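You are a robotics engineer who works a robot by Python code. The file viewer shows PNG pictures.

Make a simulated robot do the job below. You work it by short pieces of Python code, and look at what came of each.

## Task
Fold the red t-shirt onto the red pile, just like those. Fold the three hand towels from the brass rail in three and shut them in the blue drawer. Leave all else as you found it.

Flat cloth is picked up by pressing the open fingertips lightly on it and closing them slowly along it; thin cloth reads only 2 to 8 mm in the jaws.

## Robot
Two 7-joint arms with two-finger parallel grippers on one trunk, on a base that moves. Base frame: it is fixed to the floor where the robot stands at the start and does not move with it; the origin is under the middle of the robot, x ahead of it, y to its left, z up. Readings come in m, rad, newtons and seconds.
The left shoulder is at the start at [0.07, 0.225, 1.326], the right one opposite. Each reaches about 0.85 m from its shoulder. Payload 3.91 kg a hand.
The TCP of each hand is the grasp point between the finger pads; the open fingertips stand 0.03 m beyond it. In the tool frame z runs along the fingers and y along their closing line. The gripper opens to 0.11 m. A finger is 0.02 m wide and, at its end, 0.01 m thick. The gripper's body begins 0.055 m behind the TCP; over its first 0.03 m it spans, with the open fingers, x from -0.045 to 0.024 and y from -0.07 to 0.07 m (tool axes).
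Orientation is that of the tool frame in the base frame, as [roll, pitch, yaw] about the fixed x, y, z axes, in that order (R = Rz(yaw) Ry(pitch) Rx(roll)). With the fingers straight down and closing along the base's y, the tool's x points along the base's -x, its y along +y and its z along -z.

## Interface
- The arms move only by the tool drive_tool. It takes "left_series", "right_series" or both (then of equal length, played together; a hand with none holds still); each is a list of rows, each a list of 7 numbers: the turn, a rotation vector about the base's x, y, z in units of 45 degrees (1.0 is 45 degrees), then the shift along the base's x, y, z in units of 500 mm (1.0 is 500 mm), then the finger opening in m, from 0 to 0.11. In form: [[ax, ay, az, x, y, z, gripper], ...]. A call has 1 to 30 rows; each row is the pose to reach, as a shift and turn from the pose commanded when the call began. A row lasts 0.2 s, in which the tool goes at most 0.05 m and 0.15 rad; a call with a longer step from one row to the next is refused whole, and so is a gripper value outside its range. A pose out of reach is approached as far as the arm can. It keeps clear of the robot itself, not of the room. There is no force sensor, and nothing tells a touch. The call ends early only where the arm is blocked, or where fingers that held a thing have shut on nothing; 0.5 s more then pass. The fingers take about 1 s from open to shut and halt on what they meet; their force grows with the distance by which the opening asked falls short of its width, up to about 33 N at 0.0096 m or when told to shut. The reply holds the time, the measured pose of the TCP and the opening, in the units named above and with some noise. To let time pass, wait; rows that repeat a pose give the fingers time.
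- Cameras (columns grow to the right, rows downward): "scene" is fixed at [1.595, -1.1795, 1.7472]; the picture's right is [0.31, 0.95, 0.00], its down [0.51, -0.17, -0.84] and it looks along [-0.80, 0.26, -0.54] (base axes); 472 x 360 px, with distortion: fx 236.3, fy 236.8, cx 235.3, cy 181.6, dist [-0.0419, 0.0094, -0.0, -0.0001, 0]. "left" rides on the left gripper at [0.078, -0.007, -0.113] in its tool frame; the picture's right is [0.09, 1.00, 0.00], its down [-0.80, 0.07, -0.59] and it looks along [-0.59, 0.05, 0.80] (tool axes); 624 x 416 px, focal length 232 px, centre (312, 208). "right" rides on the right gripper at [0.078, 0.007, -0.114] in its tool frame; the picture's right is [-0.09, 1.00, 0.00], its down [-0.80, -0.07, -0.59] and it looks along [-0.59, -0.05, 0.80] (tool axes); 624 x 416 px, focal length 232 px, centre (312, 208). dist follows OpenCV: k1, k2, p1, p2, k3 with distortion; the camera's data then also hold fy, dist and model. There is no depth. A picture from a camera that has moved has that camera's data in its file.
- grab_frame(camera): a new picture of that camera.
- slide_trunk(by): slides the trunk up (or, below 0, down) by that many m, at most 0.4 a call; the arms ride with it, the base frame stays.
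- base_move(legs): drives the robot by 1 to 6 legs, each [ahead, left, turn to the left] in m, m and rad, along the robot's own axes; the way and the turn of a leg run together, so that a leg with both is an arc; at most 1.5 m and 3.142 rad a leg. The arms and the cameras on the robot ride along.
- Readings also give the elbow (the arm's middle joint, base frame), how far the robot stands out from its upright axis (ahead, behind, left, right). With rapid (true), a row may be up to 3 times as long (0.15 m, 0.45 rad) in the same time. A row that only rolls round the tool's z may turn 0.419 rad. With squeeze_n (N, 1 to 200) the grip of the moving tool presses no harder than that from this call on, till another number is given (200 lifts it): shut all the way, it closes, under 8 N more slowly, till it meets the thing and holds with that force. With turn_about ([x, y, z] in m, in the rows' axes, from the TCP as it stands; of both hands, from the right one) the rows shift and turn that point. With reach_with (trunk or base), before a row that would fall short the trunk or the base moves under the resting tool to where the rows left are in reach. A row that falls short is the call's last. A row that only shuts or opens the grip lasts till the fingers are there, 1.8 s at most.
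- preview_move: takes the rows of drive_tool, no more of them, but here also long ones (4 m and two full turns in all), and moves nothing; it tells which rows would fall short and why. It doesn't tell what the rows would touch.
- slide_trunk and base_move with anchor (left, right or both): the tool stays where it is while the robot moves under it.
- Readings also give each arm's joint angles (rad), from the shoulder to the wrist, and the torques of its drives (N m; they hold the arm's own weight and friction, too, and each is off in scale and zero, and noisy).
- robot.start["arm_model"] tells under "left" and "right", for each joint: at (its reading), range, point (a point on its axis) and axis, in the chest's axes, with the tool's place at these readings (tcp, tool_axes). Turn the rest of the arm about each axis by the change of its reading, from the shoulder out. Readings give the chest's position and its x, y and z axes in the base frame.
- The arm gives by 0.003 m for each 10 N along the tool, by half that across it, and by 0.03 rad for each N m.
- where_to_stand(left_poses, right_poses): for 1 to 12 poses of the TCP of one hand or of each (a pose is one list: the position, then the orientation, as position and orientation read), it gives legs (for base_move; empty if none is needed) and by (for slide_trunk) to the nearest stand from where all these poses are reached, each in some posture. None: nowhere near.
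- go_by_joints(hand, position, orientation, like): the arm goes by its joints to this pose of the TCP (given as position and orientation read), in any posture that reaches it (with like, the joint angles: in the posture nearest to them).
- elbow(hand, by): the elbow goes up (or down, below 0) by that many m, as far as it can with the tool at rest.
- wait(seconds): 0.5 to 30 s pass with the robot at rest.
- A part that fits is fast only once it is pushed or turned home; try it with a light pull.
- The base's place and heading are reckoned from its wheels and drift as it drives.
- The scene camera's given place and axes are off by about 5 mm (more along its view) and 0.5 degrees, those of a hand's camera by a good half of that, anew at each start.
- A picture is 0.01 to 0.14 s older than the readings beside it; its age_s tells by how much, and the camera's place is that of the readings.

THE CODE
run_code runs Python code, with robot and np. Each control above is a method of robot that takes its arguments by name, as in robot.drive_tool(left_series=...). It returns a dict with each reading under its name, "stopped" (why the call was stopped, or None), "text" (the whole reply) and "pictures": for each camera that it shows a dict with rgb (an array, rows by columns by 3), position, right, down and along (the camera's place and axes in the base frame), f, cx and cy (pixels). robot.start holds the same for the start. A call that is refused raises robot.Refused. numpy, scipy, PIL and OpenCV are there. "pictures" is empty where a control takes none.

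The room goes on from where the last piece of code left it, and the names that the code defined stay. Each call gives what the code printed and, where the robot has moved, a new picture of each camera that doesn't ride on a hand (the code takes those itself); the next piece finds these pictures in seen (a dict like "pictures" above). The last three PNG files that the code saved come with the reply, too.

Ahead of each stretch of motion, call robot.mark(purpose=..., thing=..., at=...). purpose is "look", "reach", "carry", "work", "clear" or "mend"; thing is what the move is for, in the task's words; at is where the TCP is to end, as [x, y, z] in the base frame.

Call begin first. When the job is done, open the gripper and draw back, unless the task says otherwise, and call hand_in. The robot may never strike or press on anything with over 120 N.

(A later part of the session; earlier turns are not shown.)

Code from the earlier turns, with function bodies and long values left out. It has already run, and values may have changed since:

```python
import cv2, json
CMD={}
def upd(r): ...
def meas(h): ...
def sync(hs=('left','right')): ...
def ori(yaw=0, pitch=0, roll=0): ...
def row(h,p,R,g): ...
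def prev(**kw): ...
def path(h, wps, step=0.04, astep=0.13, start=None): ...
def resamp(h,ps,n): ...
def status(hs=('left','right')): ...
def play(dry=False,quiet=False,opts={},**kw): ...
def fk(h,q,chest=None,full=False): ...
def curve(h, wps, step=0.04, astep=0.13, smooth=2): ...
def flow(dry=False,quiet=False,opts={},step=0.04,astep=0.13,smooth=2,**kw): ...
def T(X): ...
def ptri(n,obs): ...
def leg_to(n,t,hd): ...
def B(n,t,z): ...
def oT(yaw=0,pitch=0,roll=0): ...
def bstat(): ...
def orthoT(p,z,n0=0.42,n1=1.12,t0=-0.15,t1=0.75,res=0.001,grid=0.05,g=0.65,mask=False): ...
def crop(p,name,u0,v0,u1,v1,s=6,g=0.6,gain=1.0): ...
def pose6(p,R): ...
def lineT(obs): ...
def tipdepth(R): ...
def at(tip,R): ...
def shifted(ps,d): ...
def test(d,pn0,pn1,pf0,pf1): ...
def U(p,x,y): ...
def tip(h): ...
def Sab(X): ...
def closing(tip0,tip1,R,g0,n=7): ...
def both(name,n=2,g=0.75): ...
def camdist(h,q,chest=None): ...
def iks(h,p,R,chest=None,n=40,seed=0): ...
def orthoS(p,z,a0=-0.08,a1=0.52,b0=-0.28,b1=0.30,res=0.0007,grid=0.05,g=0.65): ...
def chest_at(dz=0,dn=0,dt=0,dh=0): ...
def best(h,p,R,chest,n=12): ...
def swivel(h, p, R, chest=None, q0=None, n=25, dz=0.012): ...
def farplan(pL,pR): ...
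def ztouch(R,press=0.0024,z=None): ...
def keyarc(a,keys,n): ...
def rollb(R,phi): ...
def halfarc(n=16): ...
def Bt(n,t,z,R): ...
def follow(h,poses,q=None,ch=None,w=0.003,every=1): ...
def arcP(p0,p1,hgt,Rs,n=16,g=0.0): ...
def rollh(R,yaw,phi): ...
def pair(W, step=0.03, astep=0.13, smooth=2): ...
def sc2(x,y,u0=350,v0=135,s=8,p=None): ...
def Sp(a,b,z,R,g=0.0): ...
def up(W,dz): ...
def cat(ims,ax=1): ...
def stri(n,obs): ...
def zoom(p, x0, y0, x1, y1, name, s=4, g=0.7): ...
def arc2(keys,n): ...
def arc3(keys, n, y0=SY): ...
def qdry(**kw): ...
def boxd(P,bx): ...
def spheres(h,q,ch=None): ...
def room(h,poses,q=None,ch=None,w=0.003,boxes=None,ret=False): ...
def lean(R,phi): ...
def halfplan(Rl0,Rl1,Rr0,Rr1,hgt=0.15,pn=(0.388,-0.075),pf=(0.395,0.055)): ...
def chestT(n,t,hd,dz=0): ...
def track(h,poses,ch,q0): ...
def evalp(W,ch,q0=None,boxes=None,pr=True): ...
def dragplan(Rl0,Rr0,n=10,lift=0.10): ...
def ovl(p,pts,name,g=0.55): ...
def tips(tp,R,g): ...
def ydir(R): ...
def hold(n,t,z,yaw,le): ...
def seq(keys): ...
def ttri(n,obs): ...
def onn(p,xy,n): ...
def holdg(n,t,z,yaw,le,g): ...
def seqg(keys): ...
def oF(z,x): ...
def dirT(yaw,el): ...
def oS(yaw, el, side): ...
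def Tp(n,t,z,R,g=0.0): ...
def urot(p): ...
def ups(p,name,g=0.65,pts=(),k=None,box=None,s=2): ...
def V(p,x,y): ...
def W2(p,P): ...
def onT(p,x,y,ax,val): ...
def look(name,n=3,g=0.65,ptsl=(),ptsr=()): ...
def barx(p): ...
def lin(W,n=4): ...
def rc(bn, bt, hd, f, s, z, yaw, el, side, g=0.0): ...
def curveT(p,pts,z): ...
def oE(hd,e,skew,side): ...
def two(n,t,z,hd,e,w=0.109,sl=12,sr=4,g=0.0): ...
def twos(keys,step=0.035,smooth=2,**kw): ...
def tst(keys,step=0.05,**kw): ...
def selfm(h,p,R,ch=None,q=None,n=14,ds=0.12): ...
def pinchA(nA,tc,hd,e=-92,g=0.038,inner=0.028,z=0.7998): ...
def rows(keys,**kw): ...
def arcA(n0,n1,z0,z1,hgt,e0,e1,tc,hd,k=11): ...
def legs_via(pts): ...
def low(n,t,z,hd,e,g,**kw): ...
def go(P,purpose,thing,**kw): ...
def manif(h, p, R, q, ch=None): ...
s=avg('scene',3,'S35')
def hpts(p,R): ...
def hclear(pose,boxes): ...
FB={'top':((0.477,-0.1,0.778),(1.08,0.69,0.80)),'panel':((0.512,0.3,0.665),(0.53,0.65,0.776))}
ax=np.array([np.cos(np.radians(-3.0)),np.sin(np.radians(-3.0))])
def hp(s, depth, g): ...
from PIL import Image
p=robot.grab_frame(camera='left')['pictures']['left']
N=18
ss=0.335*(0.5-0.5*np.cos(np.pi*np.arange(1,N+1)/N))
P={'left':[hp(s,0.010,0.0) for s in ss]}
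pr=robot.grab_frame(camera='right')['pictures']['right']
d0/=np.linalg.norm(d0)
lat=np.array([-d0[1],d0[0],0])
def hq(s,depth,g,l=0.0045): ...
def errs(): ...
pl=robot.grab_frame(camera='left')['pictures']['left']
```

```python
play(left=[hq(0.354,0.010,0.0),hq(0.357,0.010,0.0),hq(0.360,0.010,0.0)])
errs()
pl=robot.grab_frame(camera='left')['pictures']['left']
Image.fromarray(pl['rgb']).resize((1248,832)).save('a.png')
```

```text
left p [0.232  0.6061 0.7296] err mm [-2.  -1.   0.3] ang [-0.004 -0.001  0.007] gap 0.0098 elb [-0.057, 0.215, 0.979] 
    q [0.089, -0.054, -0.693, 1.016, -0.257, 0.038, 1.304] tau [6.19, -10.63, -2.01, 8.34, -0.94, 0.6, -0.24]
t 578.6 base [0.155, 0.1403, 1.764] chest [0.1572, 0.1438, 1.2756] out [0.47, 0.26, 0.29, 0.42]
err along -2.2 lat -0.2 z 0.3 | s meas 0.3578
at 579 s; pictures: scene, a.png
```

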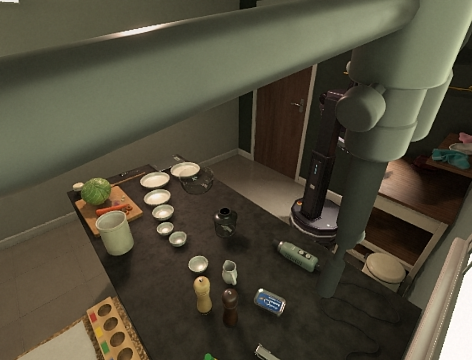

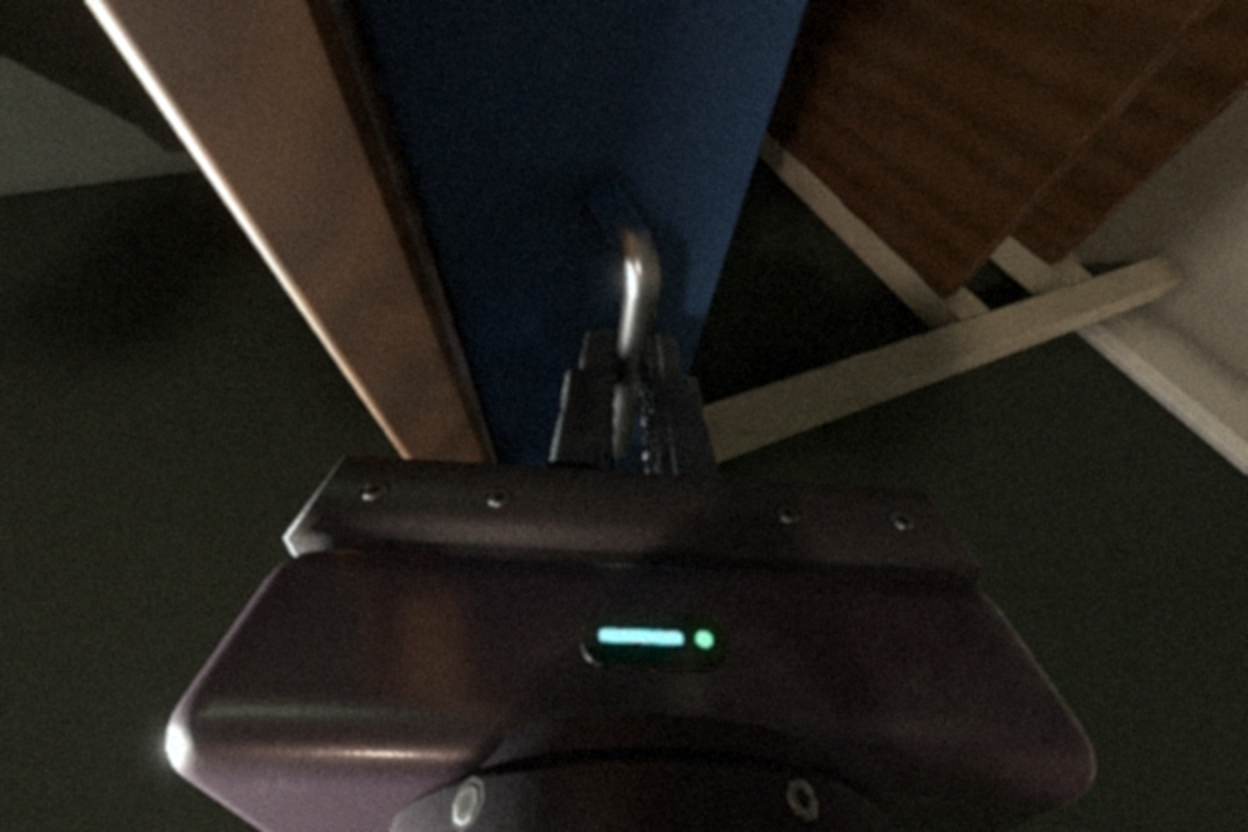

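```python
try: print(hclear(hq(0.366,0.01,0),FB))
except Exception as e: print(e)
play(left=[hq(0.363,0.010,0.0),hq(0.366,0.010,0.0)])
errs()
pl=robot.grab_frame(camera='left')['pictures']['left']
Image.fromarray(pl['rgb']).resize((1248,832)).save('a.png')
```

```text
{'top': (0.018, 'body'), 'panel': (0.004, 'fing')}
left p [0.232  0.6061 0.7296] err mm [-7.5 -3.3  0.3] ang [-0.004 -0.001  0.007] gap 0.0098 elb [-0.056, 0.216, 0.98] 
    q [0.093, -0.059, -0.695, 1.007, -0.255, 0.038, 1.302] tau [6.63, -15.73, -3.67, 9.37, -1.03, 0.45, -0.3]
t 579.3 base [0.1548, 0.1402, 1.766] chest [0.1551, 0.1421, 1.2758] out [0.47, 0.26, 0.29, 0.42]
err along -8.2 lat -0.2 z 0.3 | s meas 0.3578
at 579 s; pictures: scene, a.png
```

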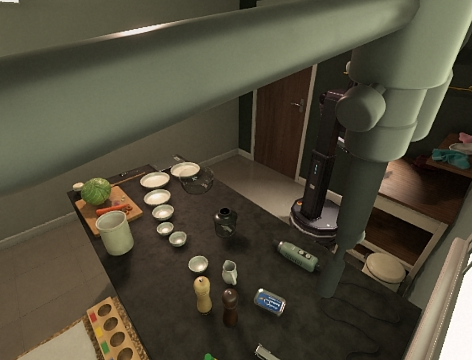

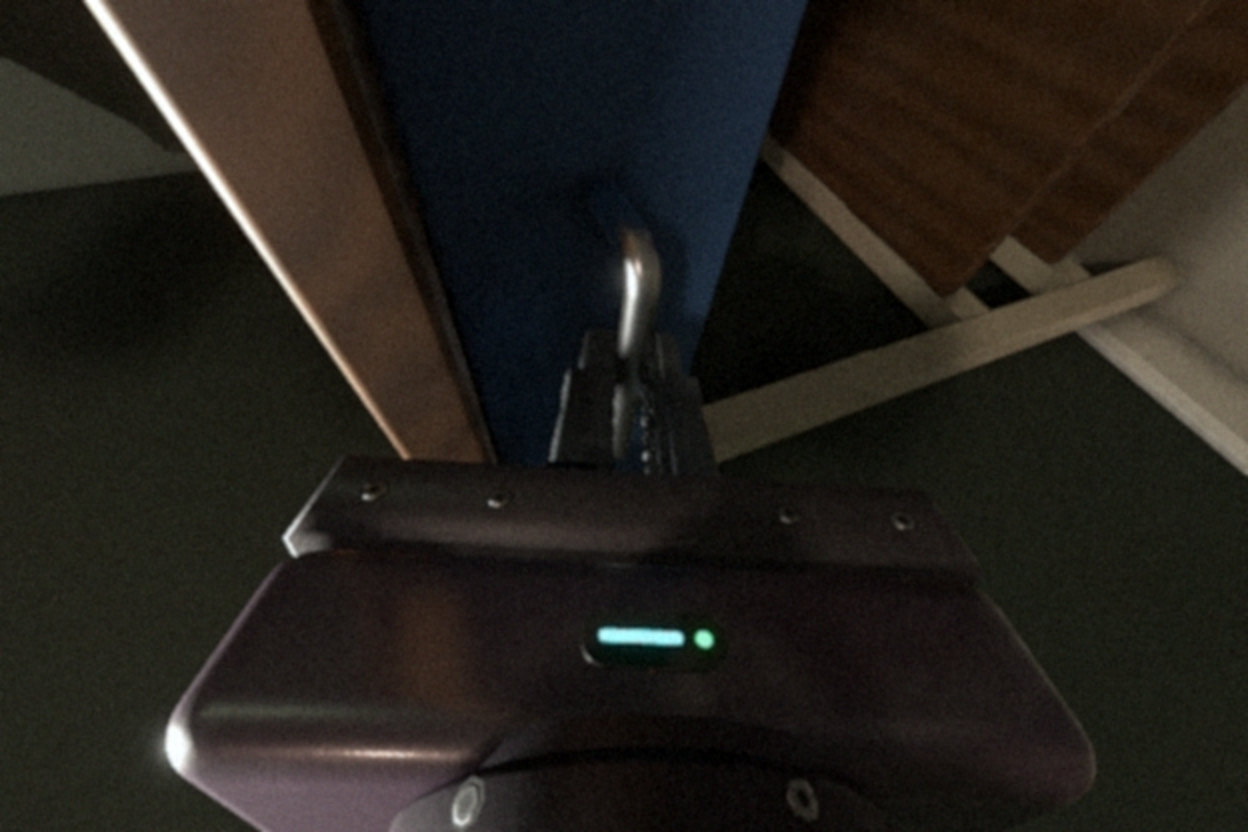

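```python
back=path('left',[hq(0.359,-0.05,0.036),hq(0.33,-0.17,0.08)],step=0.03,start=hq(0.359,0.010,0.036))
rows=[hq(0.359,0.010,0.0),hq(0.359,0.010,0.036)]+back
print(qdry(left=rows))
for x in (back[1],back[3],back[-1]): print(hclear(x,FB), T(x[0]))
```

```text
every row is in reach
{'top': (0.039, 'fing'), 'panel': (0.063, 'fing')} [0.4157 0.4325 0.7528]
{'top': (0.081, 'fing'), 'panel': (0.116, 'fing')} [0.3626 0.418  0.7715]
{'top': (0.16, 'fing'), 'panel': (0.196, 'fing')} [0.283  0.3963 0.7996]
at 579 s; pictures: scene
```

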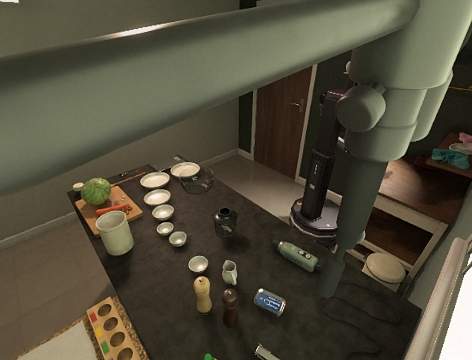

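```python
robot.mark(purpose='clear',thing='blue drawer',at=[float(x) for x in rows[-1][0]])
play(left=rows)
pl=robot.grab_frame(camera='left')['pictures']['left']
im=(np.clip(pl['rgb']/255.,0,1)**0.7*255).astype(np.uint8)
Image.fromarray(im).resize((1248,832),Image.LANCZOS).save('a.png')
pr=robot.grab_frame(camera='right')['pictures']['right']
im=(np.clip(pr['rgb']/255.,0,1)**0.7*255).astype(np.uint8)
Image.fromarray(im).resize((1248,832),Image.LANCZOS).save('b.png')
```

```text
left p [0.0884 0.4783 0.7992] err mm [-0.6 -0.4 -0.4] ang [ 0.003  0.005 -0.002] gap 0.0795 elb [-0.184, 0.062, 1.016] 
    q [-0.379, 0.463, -0.517, 1.789, -0.356, -0.017, 1.454] tau [2.16, -0.05, 1.21, 9.4, 0.09, 0.78, -0.1]
t 582.0 base [0.155, 0.1403, 1.764] chest [0.157, 0.1437, 1.2755] out [0.37, 0.26, 0.43, 0.42]
at 582 s; pictures: scene, a.png, b.png
```

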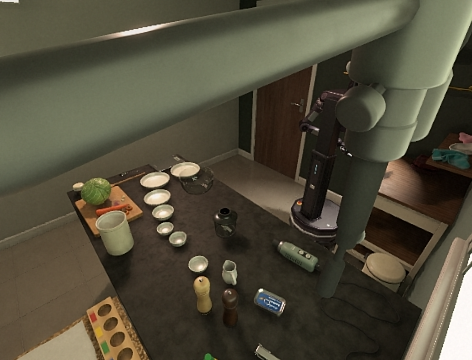

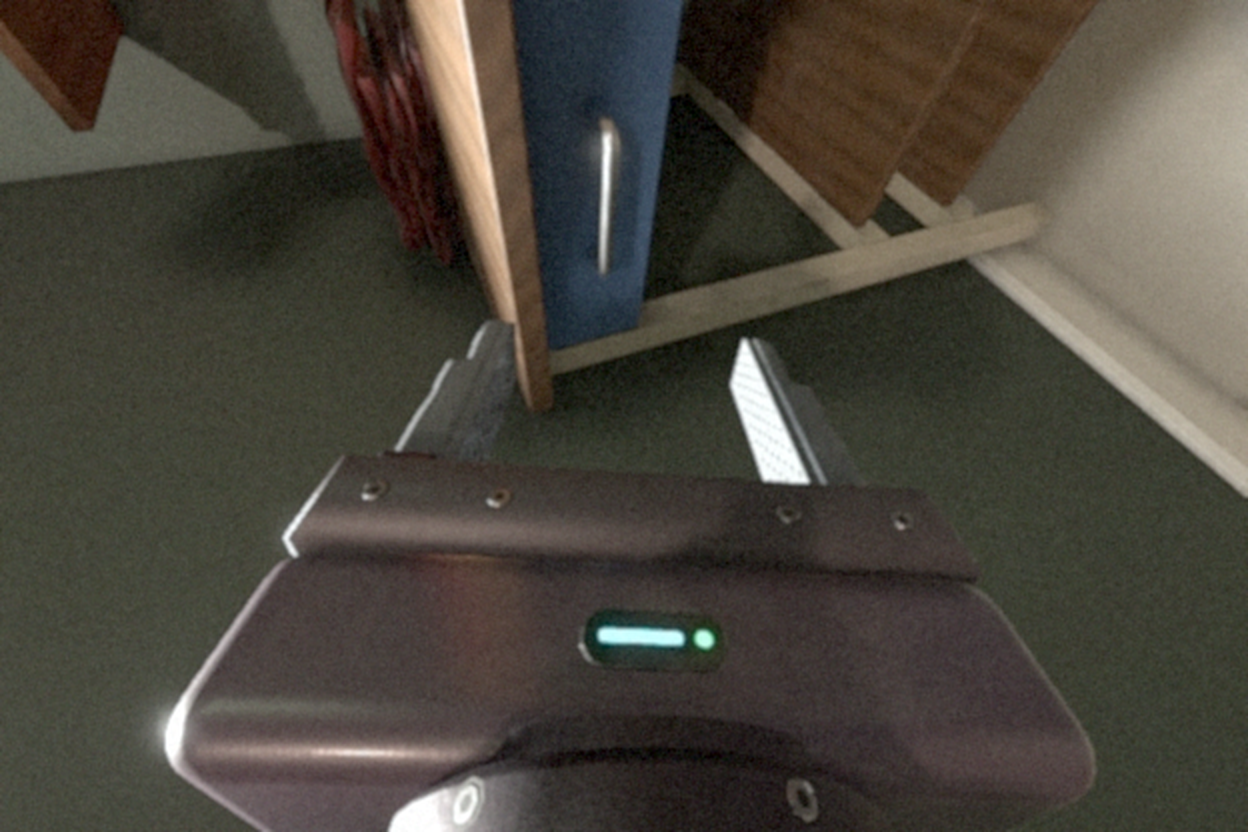

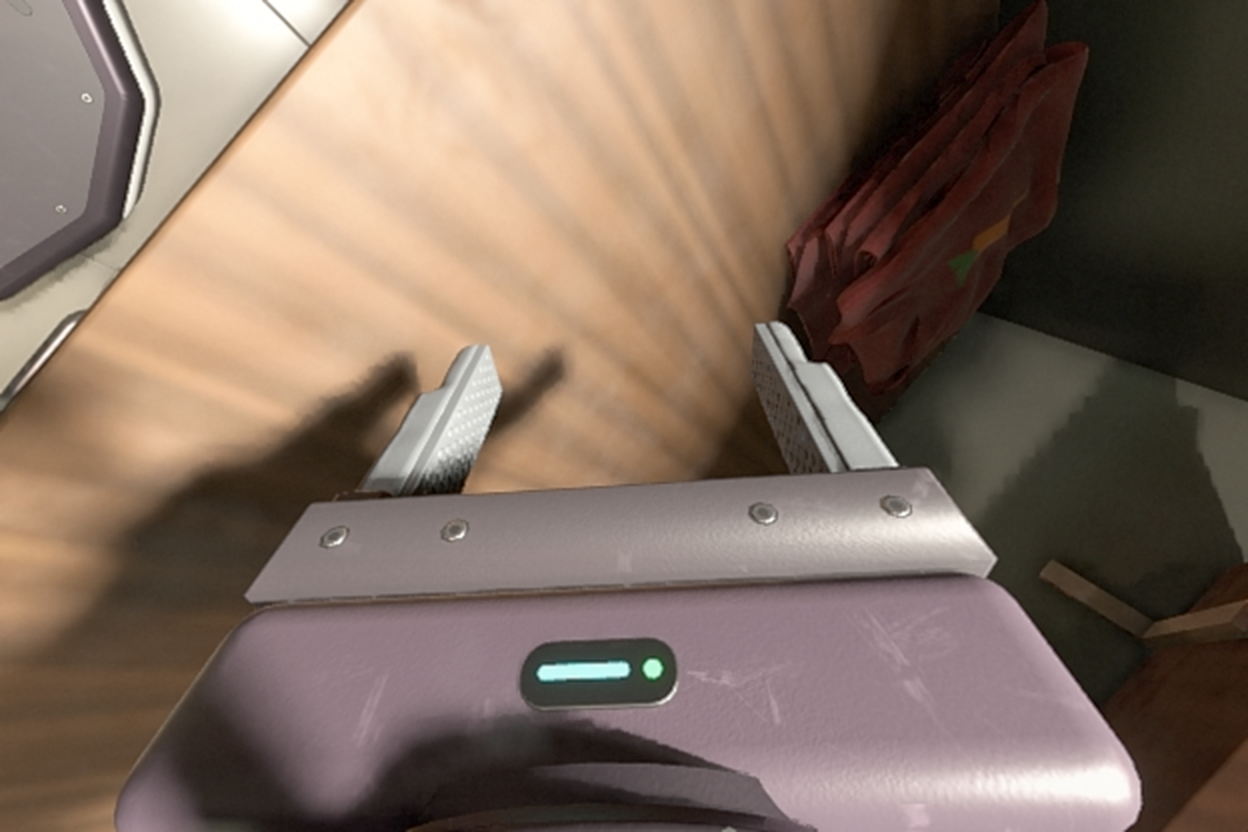

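```python
for (x,y) in [(607/2,140/2),(605/2,200/2),(603/2,255/2)]:
    print(onT(pl,x,y,2,0.7215))
print('expected bar n', 0.1262+ax[0]*0.3578)
# overlay the expected bar and front outline
import cv2
im=cv2.resize((np.clip(pl['rgb']/255.,0,1)**0.6*255).astype(np.uint8),None,fx=4,fy=4,interpolation=cv2.INTER_CUBIC)
def prj(p,X):
    d=np.array(X)-np.array(p['position']); z=d@np.array(p['along'])
    return (p['cx']+p['f']*(d@np.array(p['right']))/z, p['cy']+p['f']*(d@np.array(p['down']))/z)
for t in np.linspace(0.44,0.525,5):
    for s,c in ((0.3578,(0,255,0)),(0.3378,(255,0,0))):
        X=B(0.1262+ax[0]*s+(t-0.472)*0.052,t+ax[1]*s+0.0045,0.7215); u,v=prj(pl,X)
        cv2.circle(im,(int((u+.5)*4),int((v+.5)*4)),3,c,-1)
Image.fromarray(im[0:900,700:1700]).save('a.png')
s=robot.grab_frame(camera='scene')['pictures']['scene']['rgb']
Image.fromarray((np.clip(s[60:260,290:472]/255.,0,1)**0.7*255).astype(np.uint8)).resize((910,1000),Image.LANCZOS).save('b.png')
```

```text
Traceback (most recent call last):
  File "code287", line 2, in <module>
    print(onT(pl,x,y,2,0.7215))
          ~~~^^^^^^^^^^^^^^^^^
  File "code137", line 29, in onT
    nrm={'n':nT,'t':tT,'z':np.array([0,0,1.0])}[ax]; return T(onplane(*V(p,x,y),nrm*val,nrm))
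        ~~~~~~~~~~~~~~~~~~~~~~~~~~~~~~~~~~~~~~~^^^^
KeyError: 2
at 582 s; pictures: none, as the robot has not moved
```

```python
import cv2
im=cv2.resize((np.clip(pl['rgb']/255.,0,1)**0.6*255).astype(np.uint8),None,fx=4,fy=4,interpolation=cv2.INTER_CUBIC)
def prj(p,X):
    d=np.array(X)-np.array(p['position']); z=d@np.array(p['along'])
    return (p['cx']+p['f']*(d@np.array(p['right']))/z, p['cy']+p['f']*(d@np.array(p['down']))/z)
for t in (0.433,0.46,0.485,0.51,0.532):
    for s,c in ((0.3578,(0,255,0)),(0.3378,(255,0,0))):
        X=B(0.1262+ax[0]*s+(t-0.472)*0.052,t+ax[1]*s+0.0045,0.7215); u,v=prj(pl,X)
        cv2.circle(im,(int((u+.5)*4),int((v+.5)*4)),3,c,-1)
Image.fromarray(im[0:900,700:1700]).save('a.png')
s=robot.grab_frame(camera='scene')['pictures']['scene']['rgb']
Image.fromarray((np.clip(s[60:260,290:472]/255.,0,1)**0.7*255).astype(np.uint8)).resize((910,1000),Image.LANCZOS).save('b.png')
```

```text
at 582 s; pictures: a.png, b.png
```

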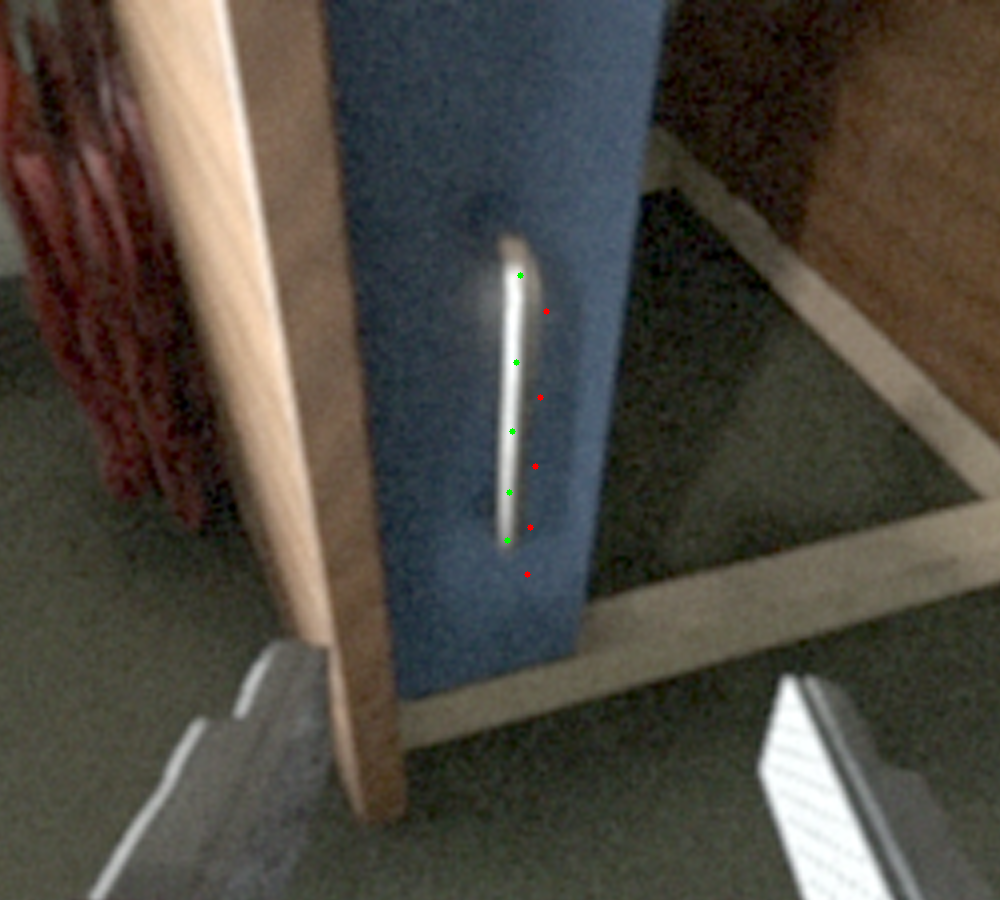

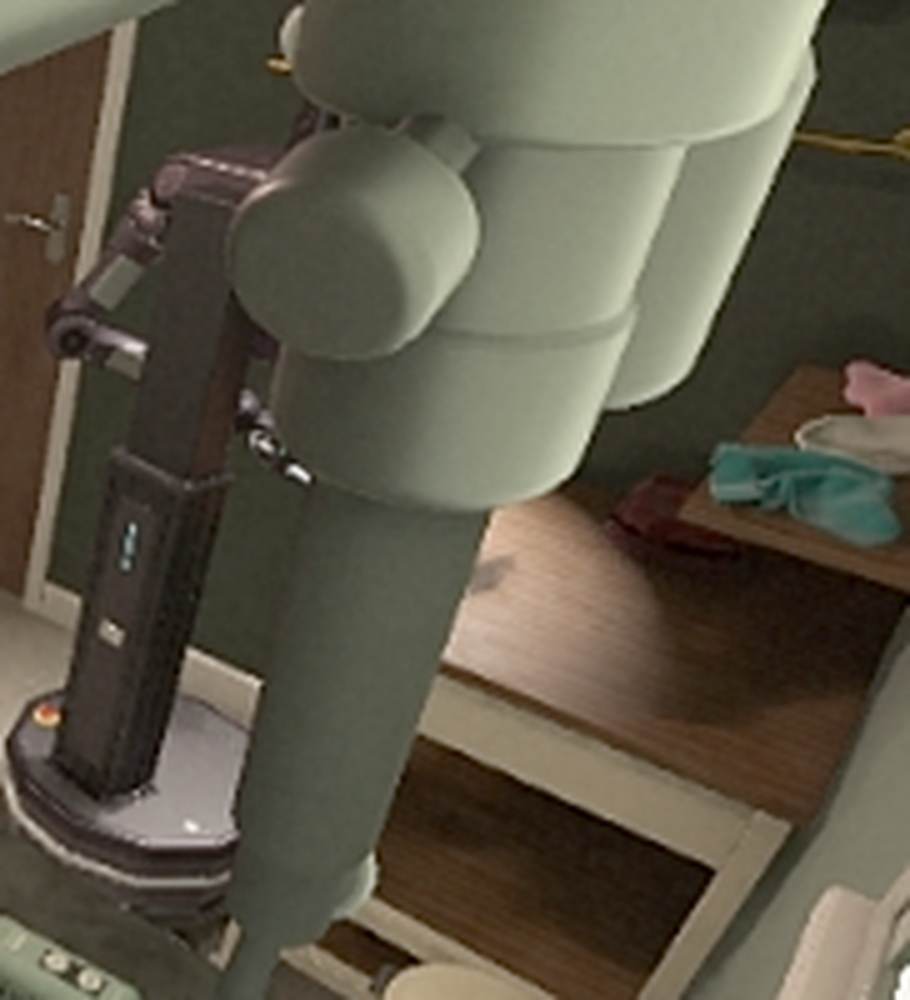

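Request:
hand_in()

```text
Handed in.
```

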